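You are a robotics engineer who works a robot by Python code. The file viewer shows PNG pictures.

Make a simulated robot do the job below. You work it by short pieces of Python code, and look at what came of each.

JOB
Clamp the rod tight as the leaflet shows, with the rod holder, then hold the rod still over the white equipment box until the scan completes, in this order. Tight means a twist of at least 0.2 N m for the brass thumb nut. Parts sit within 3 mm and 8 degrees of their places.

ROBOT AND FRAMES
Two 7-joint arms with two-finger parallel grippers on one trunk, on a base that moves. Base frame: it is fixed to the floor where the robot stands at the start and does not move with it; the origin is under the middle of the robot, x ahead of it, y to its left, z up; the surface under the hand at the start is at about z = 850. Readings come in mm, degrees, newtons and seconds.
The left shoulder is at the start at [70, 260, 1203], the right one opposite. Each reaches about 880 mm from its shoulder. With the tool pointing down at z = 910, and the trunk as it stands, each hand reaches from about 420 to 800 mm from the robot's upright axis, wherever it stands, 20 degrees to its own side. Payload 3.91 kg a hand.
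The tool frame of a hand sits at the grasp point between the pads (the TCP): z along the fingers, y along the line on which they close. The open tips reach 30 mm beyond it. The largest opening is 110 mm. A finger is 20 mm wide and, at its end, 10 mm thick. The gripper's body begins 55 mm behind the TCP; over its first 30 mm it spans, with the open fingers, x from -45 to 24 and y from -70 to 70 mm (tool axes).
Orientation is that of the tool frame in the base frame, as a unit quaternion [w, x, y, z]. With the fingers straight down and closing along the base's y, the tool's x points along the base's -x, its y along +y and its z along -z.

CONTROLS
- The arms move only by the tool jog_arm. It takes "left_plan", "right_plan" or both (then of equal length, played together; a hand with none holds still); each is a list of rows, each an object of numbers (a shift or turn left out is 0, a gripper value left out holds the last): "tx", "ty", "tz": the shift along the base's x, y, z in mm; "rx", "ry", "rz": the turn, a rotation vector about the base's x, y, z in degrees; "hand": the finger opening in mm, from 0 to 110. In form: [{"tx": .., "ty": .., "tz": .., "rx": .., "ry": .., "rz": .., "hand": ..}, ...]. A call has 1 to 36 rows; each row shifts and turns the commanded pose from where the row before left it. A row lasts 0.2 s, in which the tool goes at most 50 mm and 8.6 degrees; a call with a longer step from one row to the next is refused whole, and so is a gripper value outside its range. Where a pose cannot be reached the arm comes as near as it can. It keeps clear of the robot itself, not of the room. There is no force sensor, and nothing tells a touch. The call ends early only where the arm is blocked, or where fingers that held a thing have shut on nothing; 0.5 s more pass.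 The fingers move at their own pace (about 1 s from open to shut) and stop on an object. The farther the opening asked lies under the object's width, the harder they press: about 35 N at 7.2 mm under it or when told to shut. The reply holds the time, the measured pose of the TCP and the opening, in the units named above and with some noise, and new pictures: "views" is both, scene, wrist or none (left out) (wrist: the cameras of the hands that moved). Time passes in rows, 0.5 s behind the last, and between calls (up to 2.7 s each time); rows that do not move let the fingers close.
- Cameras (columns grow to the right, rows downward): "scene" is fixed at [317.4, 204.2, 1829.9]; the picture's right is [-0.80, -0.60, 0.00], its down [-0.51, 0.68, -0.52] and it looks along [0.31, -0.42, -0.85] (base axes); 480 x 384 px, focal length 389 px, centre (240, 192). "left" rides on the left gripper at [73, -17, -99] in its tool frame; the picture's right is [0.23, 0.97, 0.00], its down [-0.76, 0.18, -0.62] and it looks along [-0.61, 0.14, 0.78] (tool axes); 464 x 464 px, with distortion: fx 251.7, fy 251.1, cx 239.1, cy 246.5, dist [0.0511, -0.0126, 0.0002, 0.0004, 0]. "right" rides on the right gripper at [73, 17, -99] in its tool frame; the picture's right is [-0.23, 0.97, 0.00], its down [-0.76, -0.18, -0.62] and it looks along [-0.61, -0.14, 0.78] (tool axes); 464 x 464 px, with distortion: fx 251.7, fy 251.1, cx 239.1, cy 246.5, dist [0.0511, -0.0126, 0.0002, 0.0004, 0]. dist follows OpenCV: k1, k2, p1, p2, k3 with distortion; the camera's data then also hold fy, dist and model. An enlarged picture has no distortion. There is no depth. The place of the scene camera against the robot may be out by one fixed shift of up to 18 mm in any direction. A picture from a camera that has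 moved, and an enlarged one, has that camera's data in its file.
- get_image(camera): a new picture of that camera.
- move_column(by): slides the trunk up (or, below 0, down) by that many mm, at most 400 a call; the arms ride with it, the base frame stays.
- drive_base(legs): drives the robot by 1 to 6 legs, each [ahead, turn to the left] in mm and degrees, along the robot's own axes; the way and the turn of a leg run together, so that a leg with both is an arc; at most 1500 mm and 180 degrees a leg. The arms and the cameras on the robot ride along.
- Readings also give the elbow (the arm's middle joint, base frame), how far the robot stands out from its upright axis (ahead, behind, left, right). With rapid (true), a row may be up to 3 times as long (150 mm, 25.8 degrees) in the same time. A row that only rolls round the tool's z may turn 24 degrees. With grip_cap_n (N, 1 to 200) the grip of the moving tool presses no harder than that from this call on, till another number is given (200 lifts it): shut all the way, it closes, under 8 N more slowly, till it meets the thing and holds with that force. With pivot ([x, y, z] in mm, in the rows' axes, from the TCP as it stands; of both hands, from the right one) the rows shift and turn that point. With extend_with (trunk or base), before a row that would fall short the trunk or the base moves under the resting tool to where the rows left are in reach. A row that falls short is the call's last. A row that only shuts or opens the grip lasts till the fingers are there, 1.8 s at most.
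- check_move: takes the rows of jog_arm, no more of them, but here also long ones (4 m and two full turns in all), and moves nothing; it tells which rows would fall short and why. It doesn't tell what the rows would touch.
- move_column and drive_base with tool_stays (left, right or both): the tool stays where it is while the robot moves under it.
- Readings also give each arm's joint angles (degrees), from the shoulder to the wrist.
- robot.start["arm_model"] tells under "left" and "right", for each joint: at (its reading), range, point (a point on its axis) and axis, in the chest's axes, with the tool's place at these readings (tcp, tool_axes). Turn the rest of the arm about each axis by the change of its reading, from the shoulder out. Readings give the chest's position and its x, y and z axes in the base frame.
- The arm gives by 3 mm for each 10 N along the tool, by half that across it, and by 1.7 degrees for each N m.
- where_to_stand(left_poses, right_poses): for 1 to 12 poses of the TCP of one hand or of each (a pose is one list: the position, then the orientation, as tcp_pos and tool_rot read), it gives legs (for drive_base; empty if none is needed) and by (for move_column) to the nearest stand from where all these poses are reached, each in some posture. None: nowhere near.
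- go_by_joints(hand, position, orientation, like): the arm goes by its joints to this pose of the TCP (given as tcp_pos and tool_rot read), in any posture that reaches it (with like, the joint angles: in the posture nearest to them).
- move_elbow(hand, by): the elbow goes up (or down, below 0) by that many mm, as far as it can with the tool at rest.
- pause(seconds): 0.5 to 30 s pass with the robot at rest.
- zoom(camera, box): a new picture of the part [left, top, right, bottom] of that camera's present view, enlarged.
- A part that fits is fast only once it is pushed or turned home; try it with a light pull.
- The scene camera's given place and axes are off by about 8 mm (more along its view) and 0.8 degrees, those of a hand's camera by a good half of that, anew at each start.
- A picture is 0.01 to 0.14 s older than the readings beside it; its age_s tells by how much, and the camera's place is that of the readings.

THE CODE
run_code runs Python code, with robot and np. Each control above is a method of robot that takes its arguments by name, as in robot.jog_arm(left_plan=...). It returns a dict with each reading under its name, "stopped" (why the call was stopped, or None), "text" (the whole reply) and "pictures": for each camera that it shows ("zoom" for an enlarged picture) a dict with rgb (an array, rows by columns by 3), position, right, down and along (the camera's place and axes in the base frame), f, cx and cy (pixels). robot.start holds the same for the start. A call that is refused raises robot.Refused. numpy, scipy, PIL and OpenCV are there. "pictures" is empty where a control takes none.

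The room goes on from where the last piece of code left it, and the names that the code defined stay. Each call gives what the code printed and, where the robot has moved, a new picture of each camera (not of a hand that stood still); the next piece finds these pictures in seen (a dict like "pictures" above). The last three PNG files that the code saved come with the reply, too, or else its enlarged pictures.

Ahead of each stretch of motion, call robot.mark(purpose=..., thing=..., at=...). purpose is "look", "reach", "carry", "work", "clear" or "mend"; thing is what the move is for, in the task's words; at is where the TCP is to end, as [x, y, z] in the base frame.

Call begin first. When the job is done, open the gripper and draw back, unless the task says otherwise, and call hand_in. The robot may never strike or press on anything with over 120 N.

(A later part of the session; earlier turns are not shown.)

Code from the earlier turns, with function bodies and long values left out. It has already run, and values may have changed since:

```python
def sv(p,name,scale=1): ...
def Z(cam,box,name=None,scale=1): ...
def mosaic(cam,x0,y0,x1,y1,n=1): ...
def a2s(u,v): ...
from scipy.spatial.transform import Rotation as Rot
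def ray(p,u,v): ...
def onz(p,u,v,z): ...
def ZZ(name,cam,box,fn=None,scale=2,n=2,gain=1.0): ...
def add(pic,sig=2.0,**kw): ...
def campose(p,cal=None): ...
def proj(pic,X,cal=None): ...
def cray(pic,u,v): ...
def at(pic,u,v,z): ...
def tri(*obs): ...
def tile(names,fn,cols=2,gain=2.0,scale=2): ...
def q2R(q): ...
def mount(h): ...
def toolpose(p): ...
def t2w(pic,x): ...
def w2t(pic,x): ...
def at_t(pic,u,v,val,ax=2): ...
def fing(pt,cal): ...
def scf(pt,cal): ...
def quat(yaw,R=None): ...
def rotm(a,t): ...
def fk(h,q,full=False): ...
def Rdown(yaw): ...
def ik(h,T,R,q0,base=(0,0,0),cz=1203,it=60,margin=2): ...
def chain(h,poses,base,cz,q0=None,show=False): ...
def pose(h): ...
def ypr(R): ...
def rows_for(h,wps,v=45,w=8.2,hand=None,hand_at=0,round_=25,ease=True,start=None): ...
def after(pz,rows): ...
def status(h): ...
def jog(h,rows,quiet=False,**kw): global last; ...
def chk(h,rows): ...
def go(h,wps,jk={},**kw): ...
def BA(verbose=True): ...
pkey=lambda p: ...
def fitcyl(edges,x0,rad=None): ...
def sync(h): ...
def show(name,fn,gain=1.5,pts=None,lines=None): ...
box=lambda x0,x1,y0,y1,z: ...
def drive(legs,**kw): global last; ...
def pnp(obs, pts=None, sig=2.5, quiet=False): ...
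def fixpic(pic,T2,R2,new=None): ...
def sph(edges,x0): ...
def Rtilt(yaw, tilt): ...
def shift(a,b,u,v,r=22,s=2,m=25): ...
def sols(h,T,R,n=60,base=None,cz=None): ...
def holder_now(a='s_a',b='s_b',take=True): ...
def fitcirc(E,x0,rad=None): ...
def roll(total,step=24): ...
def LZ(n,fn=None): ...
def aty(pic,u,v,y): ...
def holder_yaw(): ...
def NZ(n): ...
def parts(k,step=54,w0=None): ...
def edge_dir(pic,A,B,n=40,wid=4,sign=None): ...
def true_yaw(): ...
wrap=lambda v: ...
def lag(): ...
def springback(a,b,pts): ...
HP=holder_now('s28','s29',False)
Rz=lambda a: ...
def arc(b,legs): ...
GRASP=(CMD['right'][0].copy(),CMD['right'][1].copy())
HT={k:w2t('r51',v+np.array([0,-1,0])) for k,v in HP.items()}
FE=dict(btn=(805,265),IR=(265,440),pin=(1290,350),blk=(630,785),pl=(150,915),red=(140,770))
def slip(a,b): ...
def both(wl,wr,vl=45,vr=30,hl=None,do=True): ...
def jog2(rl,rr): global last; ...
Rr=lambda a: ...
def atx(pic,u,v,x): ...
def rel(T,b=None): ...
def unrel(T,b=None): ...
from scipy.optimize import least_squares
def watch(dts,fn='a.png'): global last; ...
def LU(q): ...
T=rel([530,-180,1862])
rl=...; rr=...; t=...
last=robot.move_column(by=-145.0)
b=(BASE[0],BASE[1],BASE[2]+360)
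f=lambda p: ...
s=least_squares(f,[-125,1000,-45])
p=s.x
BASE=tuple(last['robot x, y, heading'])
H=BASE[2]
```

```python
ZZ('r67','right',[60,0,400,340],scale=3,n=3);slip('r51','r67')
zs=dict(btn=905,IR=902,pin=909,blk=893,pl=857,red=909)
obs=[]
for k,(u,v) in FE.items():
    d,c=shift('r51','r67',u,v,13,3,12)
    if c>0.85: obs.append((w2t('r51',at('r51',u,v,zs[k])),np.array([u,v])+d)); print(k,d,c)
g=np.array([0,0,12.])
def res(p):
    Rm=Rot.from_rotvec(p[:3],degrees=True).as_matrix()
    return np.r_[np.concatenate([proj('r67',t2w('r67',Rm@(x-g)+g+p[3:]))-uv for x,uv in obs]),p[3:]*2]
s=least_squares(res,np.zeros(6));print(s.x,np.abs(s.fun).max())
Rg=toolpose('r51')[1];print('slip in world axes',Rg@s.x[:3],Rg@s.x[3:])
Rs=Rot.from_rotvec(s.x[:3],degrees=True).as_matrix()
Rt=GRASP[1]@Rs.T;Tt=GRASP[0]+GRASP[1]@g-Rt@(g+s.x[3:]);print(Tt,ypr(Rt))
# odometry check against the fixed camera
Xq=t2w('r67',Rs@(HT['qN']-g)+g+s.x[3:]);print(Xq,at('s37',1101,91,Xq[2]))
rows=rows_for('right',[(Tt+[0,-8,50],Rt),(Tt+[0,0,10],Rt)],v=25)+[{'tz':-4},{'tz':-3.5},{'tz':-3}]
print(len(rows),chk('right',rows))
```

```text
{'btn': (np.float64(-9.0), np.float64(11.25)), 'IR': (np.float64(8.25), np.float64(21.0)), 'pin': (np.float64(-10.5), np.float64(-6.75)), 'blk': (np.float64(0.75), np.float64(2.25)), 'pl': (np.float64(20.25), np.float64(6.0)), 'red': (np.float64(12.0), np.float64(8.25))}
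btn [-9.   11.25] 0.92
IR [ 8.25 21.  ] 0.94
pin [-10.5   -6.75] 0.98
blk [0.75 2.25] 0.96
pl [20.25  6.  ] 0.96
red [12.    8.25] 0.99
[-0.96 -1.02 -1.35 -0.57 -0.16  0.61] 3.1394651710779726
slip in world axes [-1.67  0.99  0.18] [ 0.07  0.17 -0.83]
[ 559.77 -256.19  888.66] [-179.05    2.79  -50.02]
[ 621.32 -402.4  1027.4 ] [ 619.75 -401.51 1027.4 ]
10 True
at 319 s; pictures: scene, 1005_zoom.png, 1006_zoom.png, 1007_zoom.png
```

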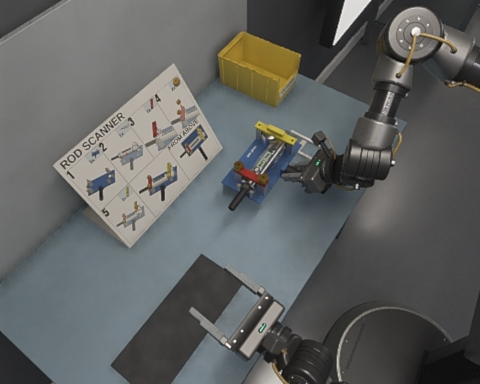

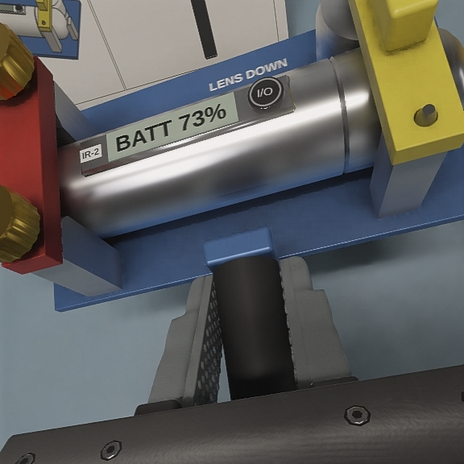

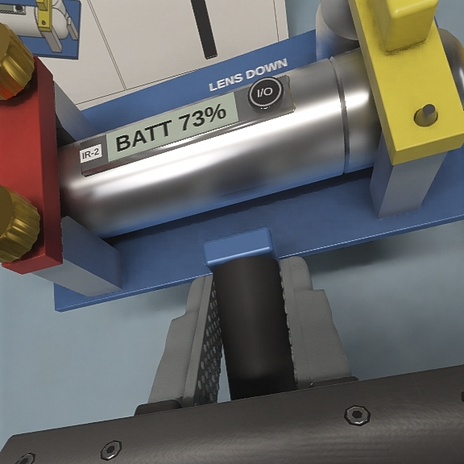

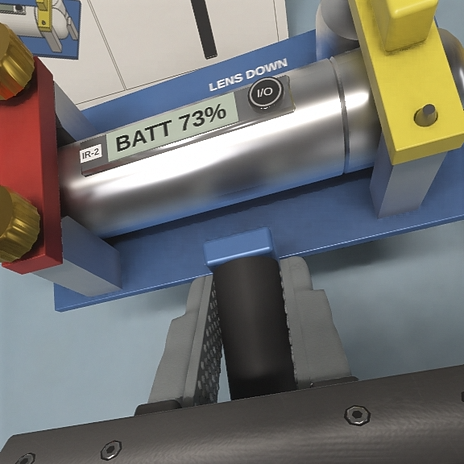

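```python
robot.mark(purpose='carry',thing='rod holder with the rod, onto its bench',at=[float(v) for v in Tt.round()])
rows=rows_for('right',[(Tt+[0,-8,50],Rt),(Tt+[0,0,10],Rt)],v=25)+[{'tz':-4.5},{'tz':-3},{'tz':-2}]
jog('right',rows)
ZZ('s38','scene',[190,150,320,254],scale=3,n=3);show('s38','a.png',1.3,pts=[HP[k]+[0,-1,0] for k in ['plNT','plFT','plNH','plFH','qN','qF']])
ZZ('r68','right',[60,0,400,340],'b.png',scale=3,n=2,gain=1.2);slip('r67','r68')
```

```text
right cmd [ 559.77 -256.19  889.16] [-179.05    2.79  -50.02] | cam [ 558.46 -256.04  888.66] [-178.86    3.04  -50.25] | read [ 558.1 -256.9  889.9] w 28.0 q [  84   -9 -127   88  -70  -53   23] t 320.9
{'btn': (np.float64(0.75), np.float64(0.75)), 'IR': (np.float64(0.0), np.float64(0.0)), 'pin': (np.float64(0.0), np.float64(0.75)), 'blk': (np.float64(0.0), np.float64(0.0)), 'pl': (np.float64(-0.75), np.float64(0.0)), 'red': (np.float64(0.75), np.float64(-0.75))}
at 321 s; pictures: scene, right, a.png, b.png
```

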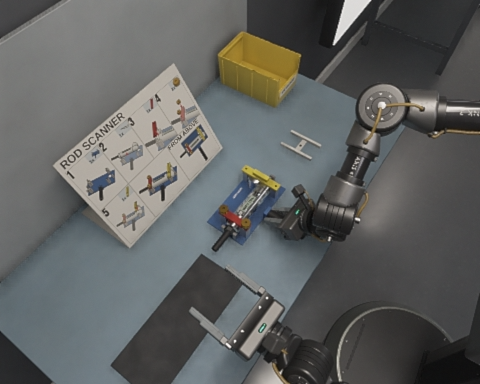

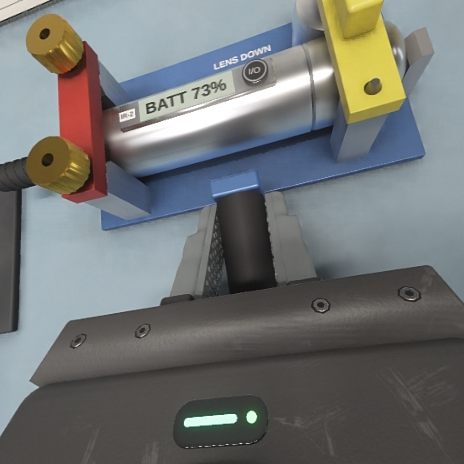

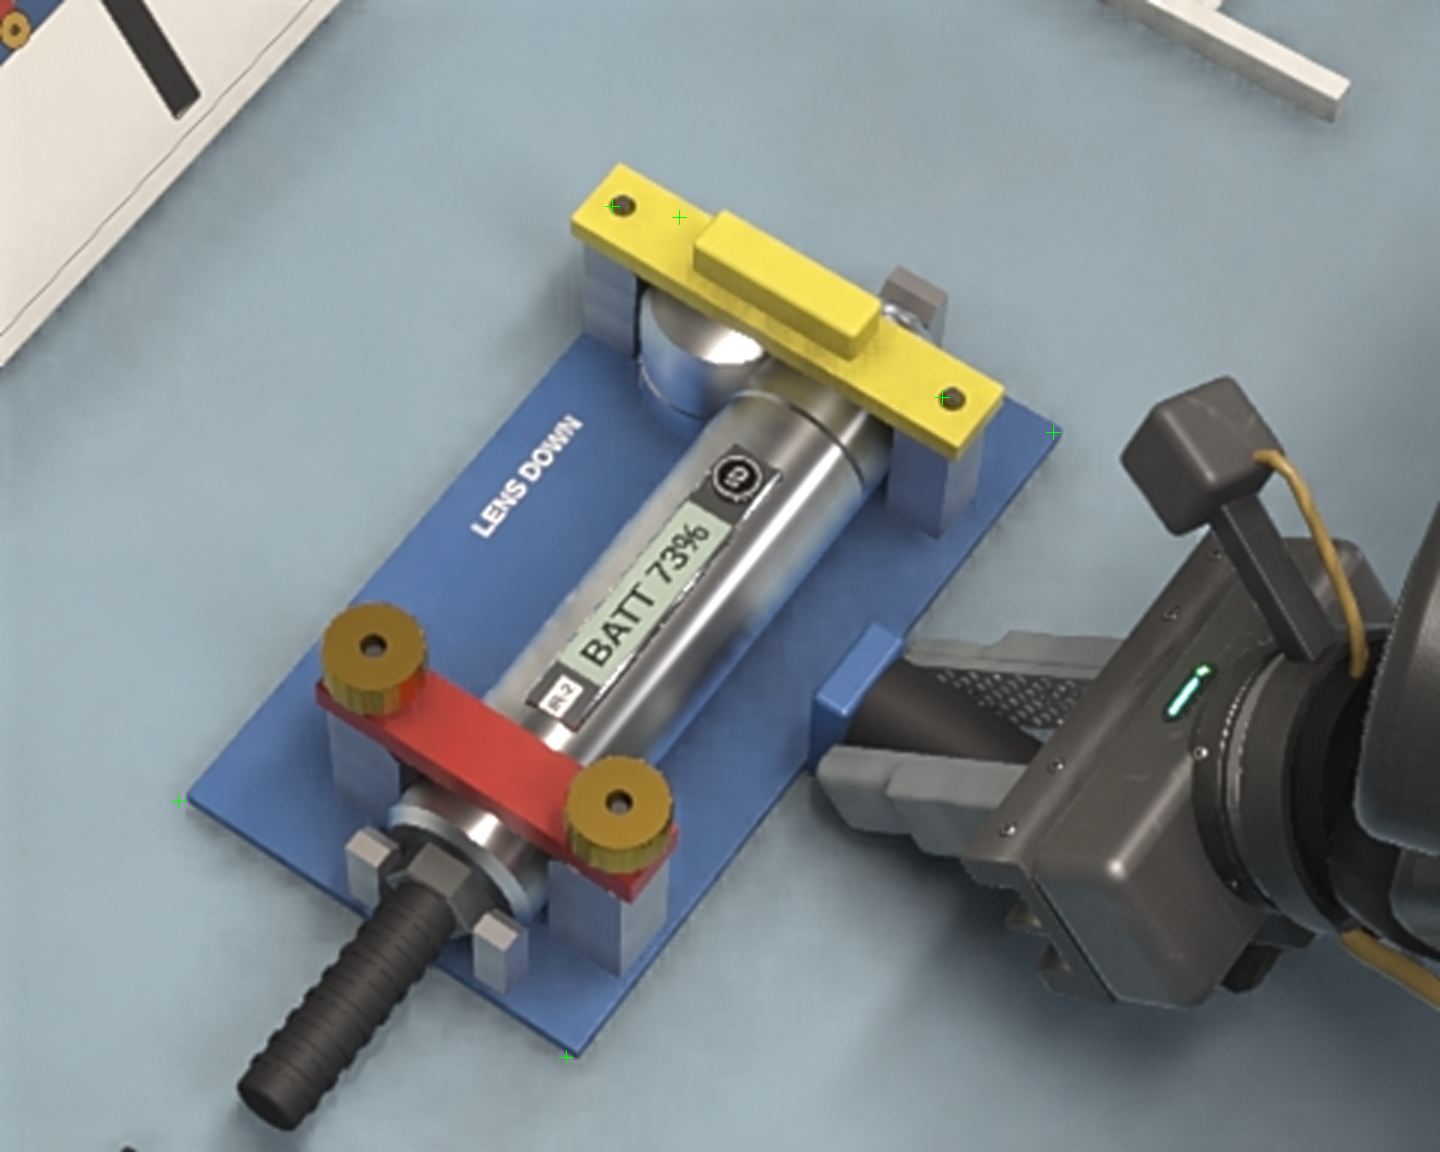

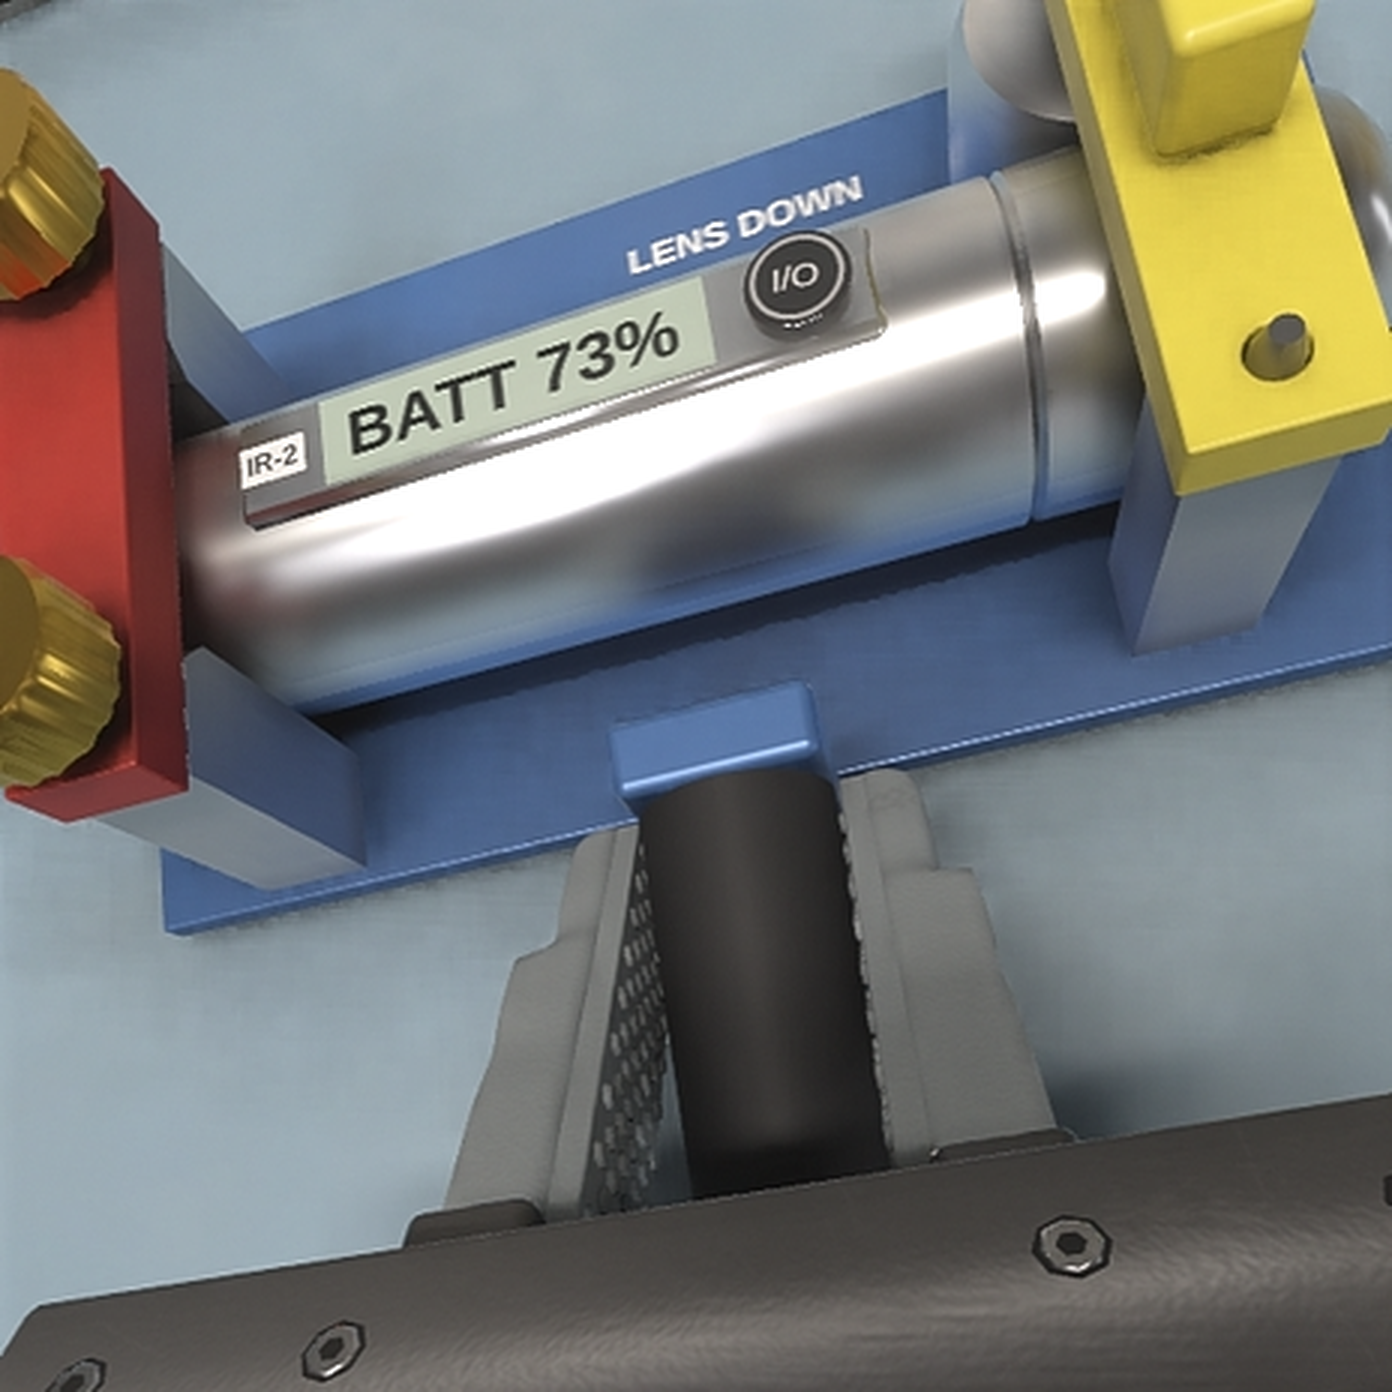

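```python
robot.mark(purpose='clear',thing='rod holder',at=[500,-290,1020])
rows=[{'hand':70}]+rows_for('right',[([535,-257,935],None),([500,-290,1020],Rtilt(183,45))],v=35)
if chk('right',rows): jog('right',rows)
ZZ('s39','scene',[190,150,320,254],scale=3,n=3);show('s39','a.png',1.3)
for nm,(u,v) in dict(pF=(622,205),pN=(952,398),nF=(373,645),nN=(620,802),pl=(578,1048),btn=(738,478)).items(): print(nm,shift('s38','s39',u,v,14,3,8))
ZZ('l88','left',[200,120,410,290],'b.png',scale=3,n=2,gain=1.1)
ZZ('r69','right',[60,20,360,260],'c.png',scale=3,n=2,gain=1.1)
```

```text
right cmd [ 500. -290. 1020.] [-177.      3.    -44.96] | cam [ 499.2  -291.2  1015.61] [-177.13    2.72  -44.9 ] | read [ 498.3 -289.5 1015.6] w 69.2 q [ 110  -13 -129  118  -75  -34   48] t 324.1
pF (array([-0.75,  1.5 ]), 1.0)
pN (array([-1.5 , -0.75]), 0.99)
nF (array([-2.25,  0.  ]), 0.99)
nN (array([-2.25, -0.75]), 0.96)
pl (array([0., 0.]), 1.0)
btn (array([-1.5,  0. ]), 0.94)
at 324 s; pictures: scene, right, a.png, b.png, c.png
```

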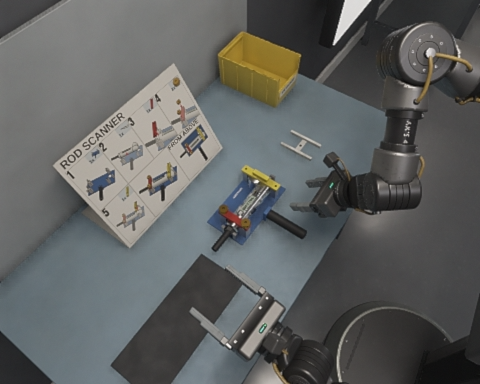

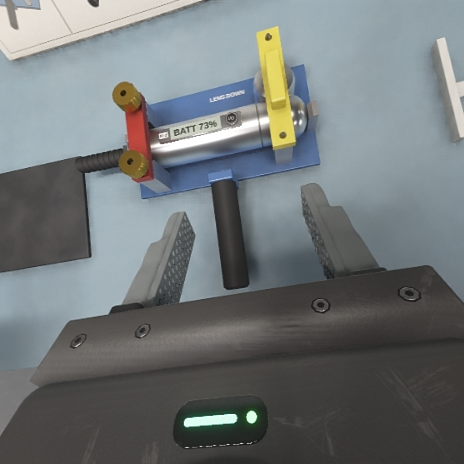

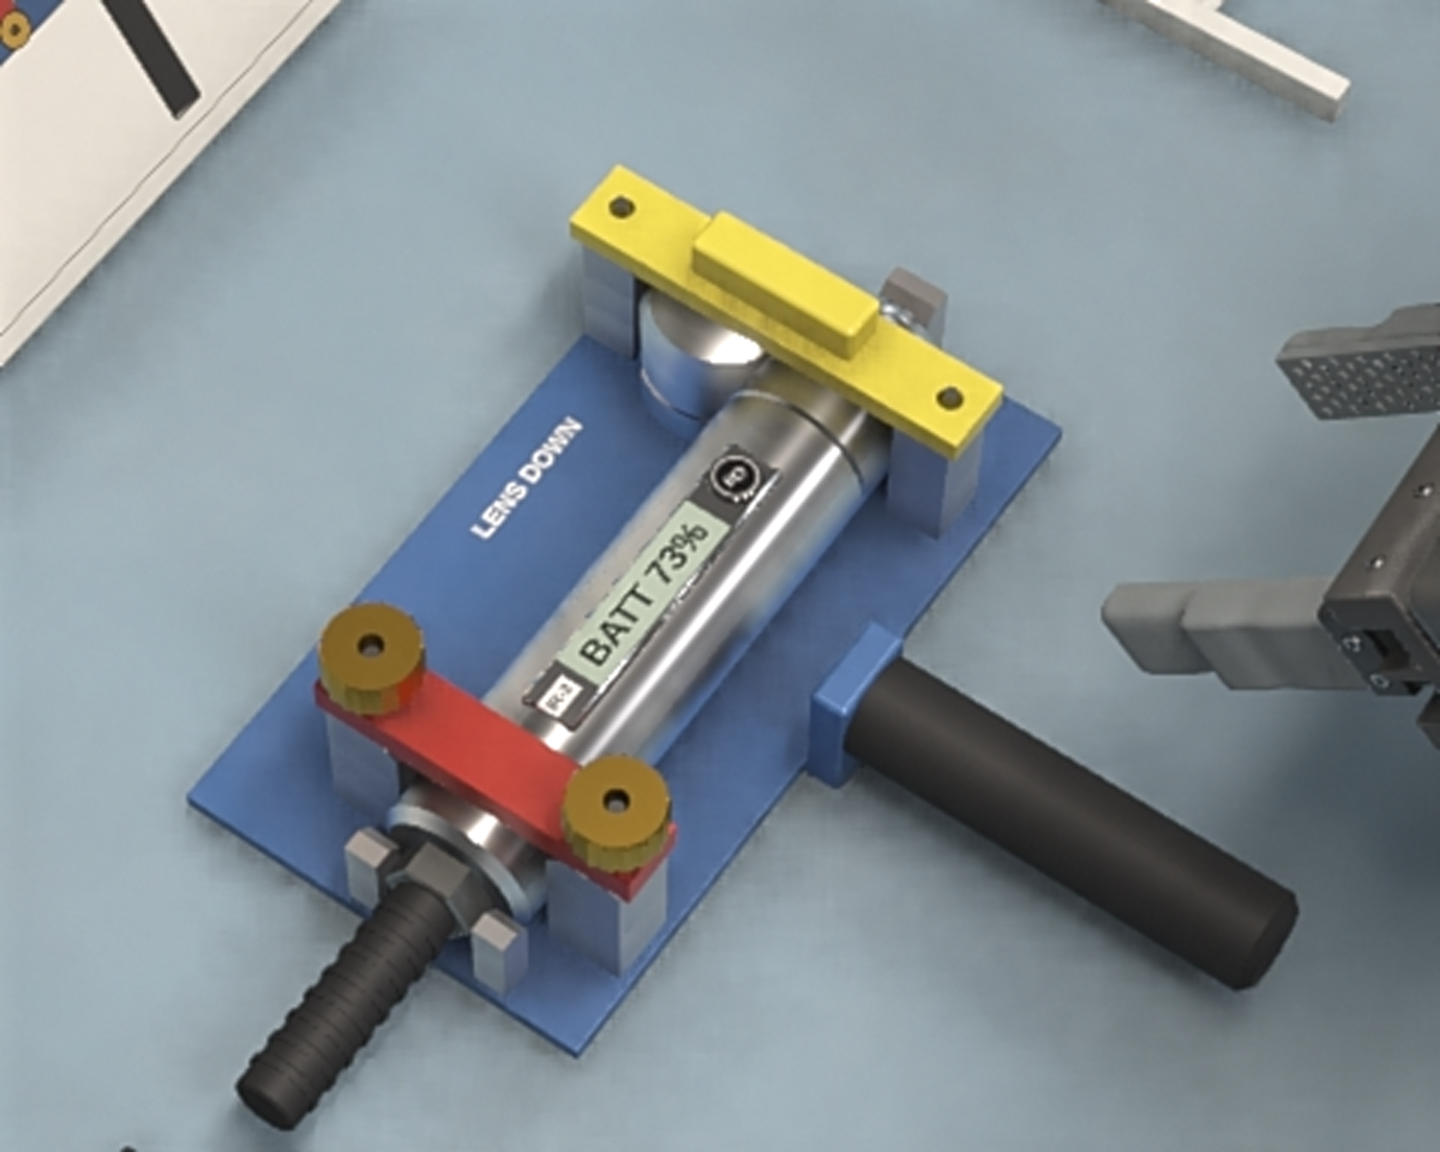

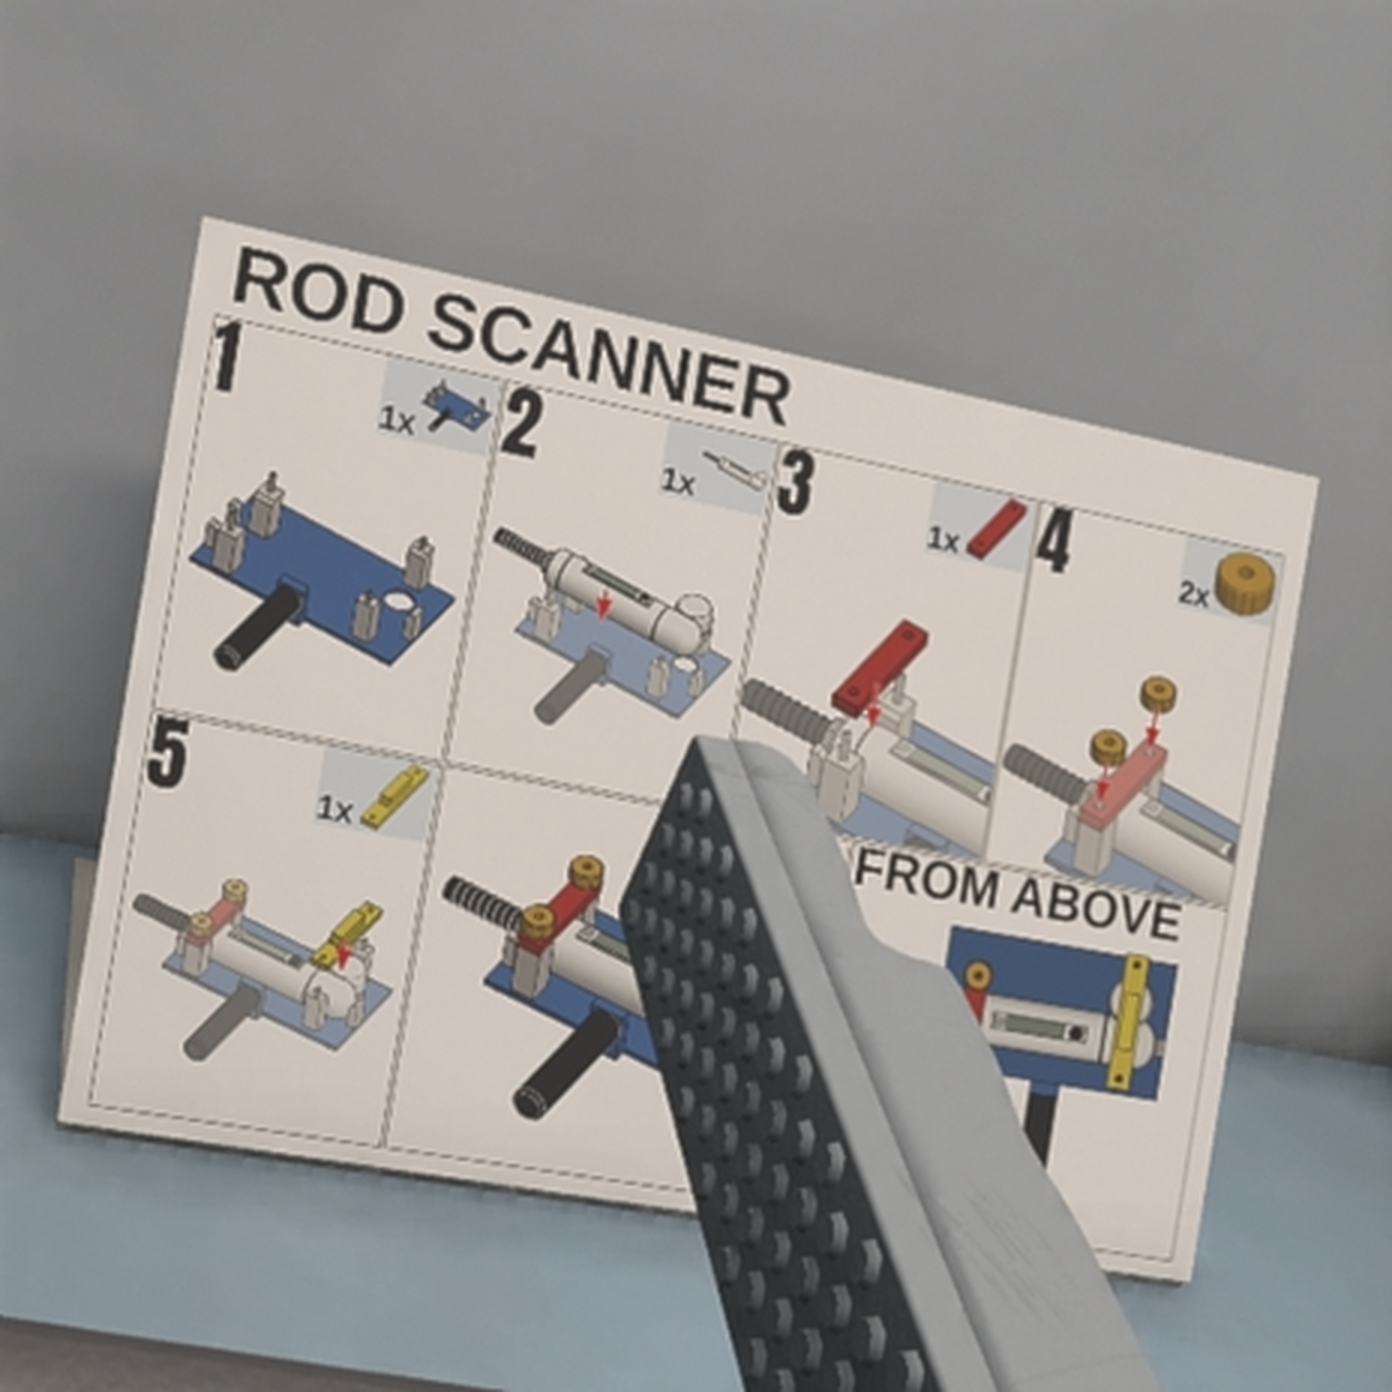

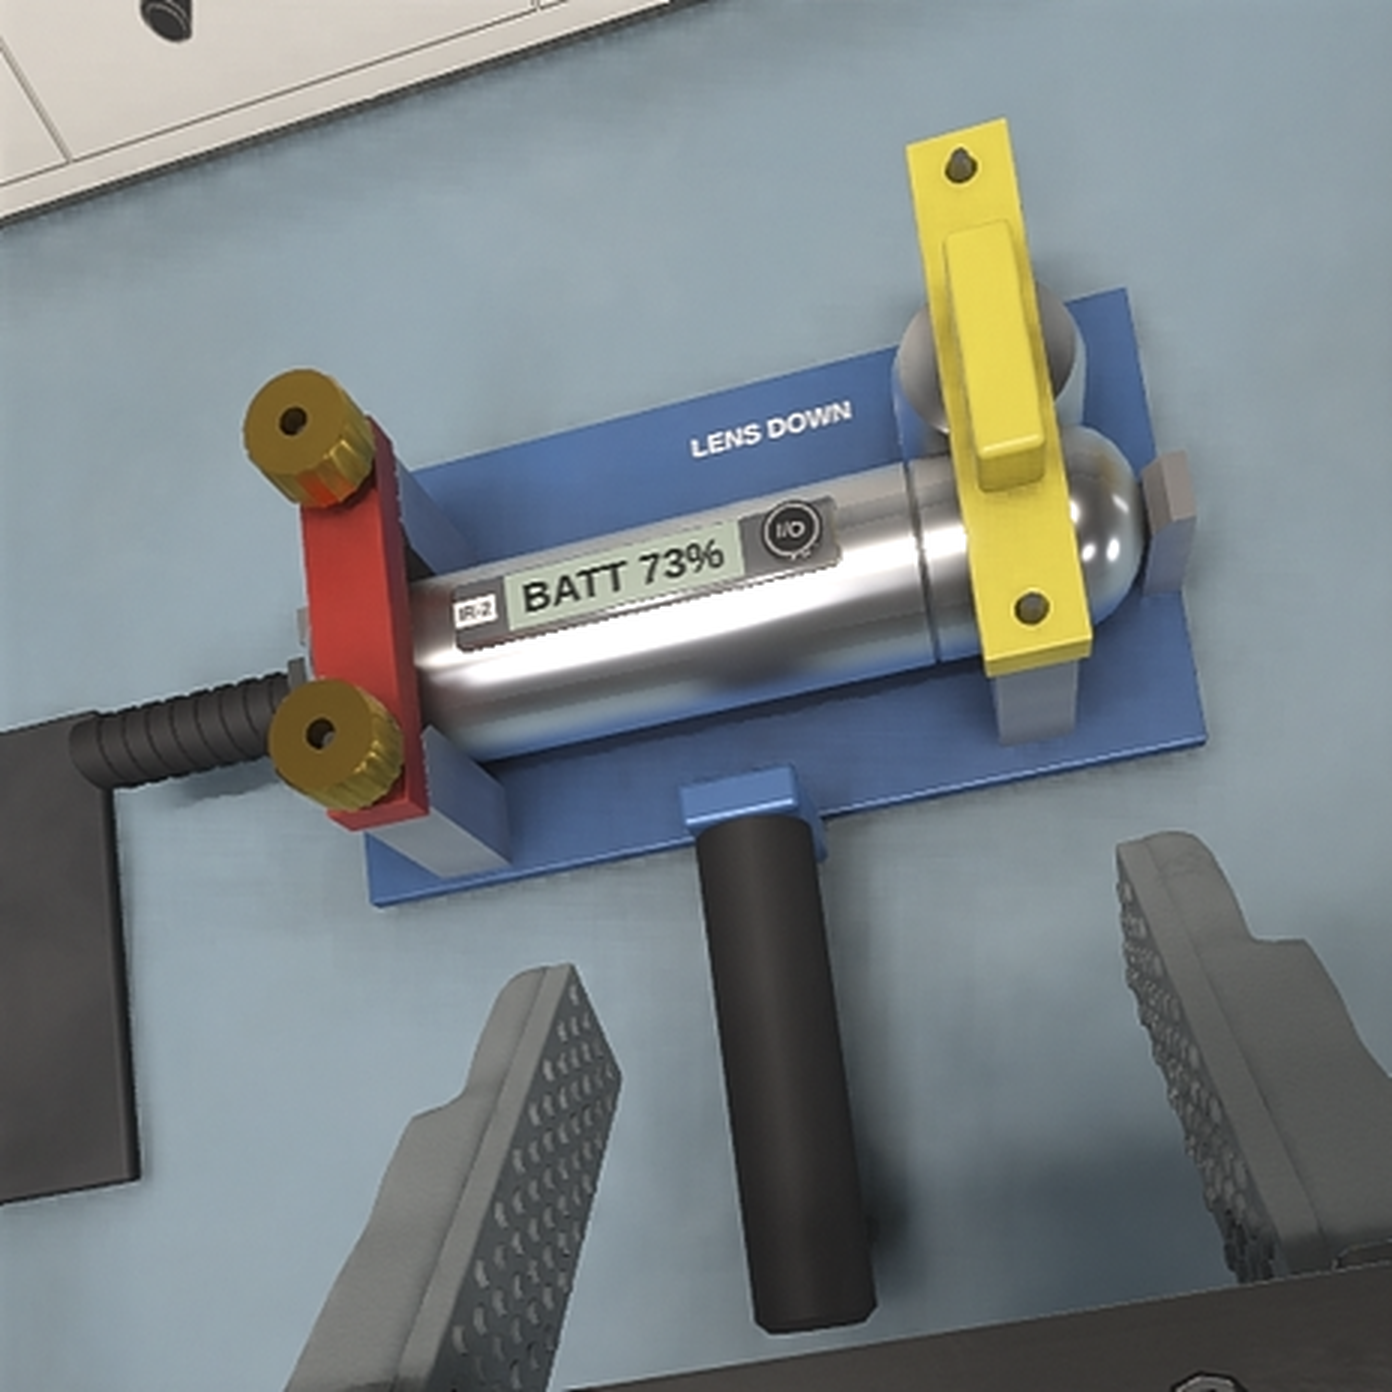

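Request:
hand_in()

```text
Handed in.
```

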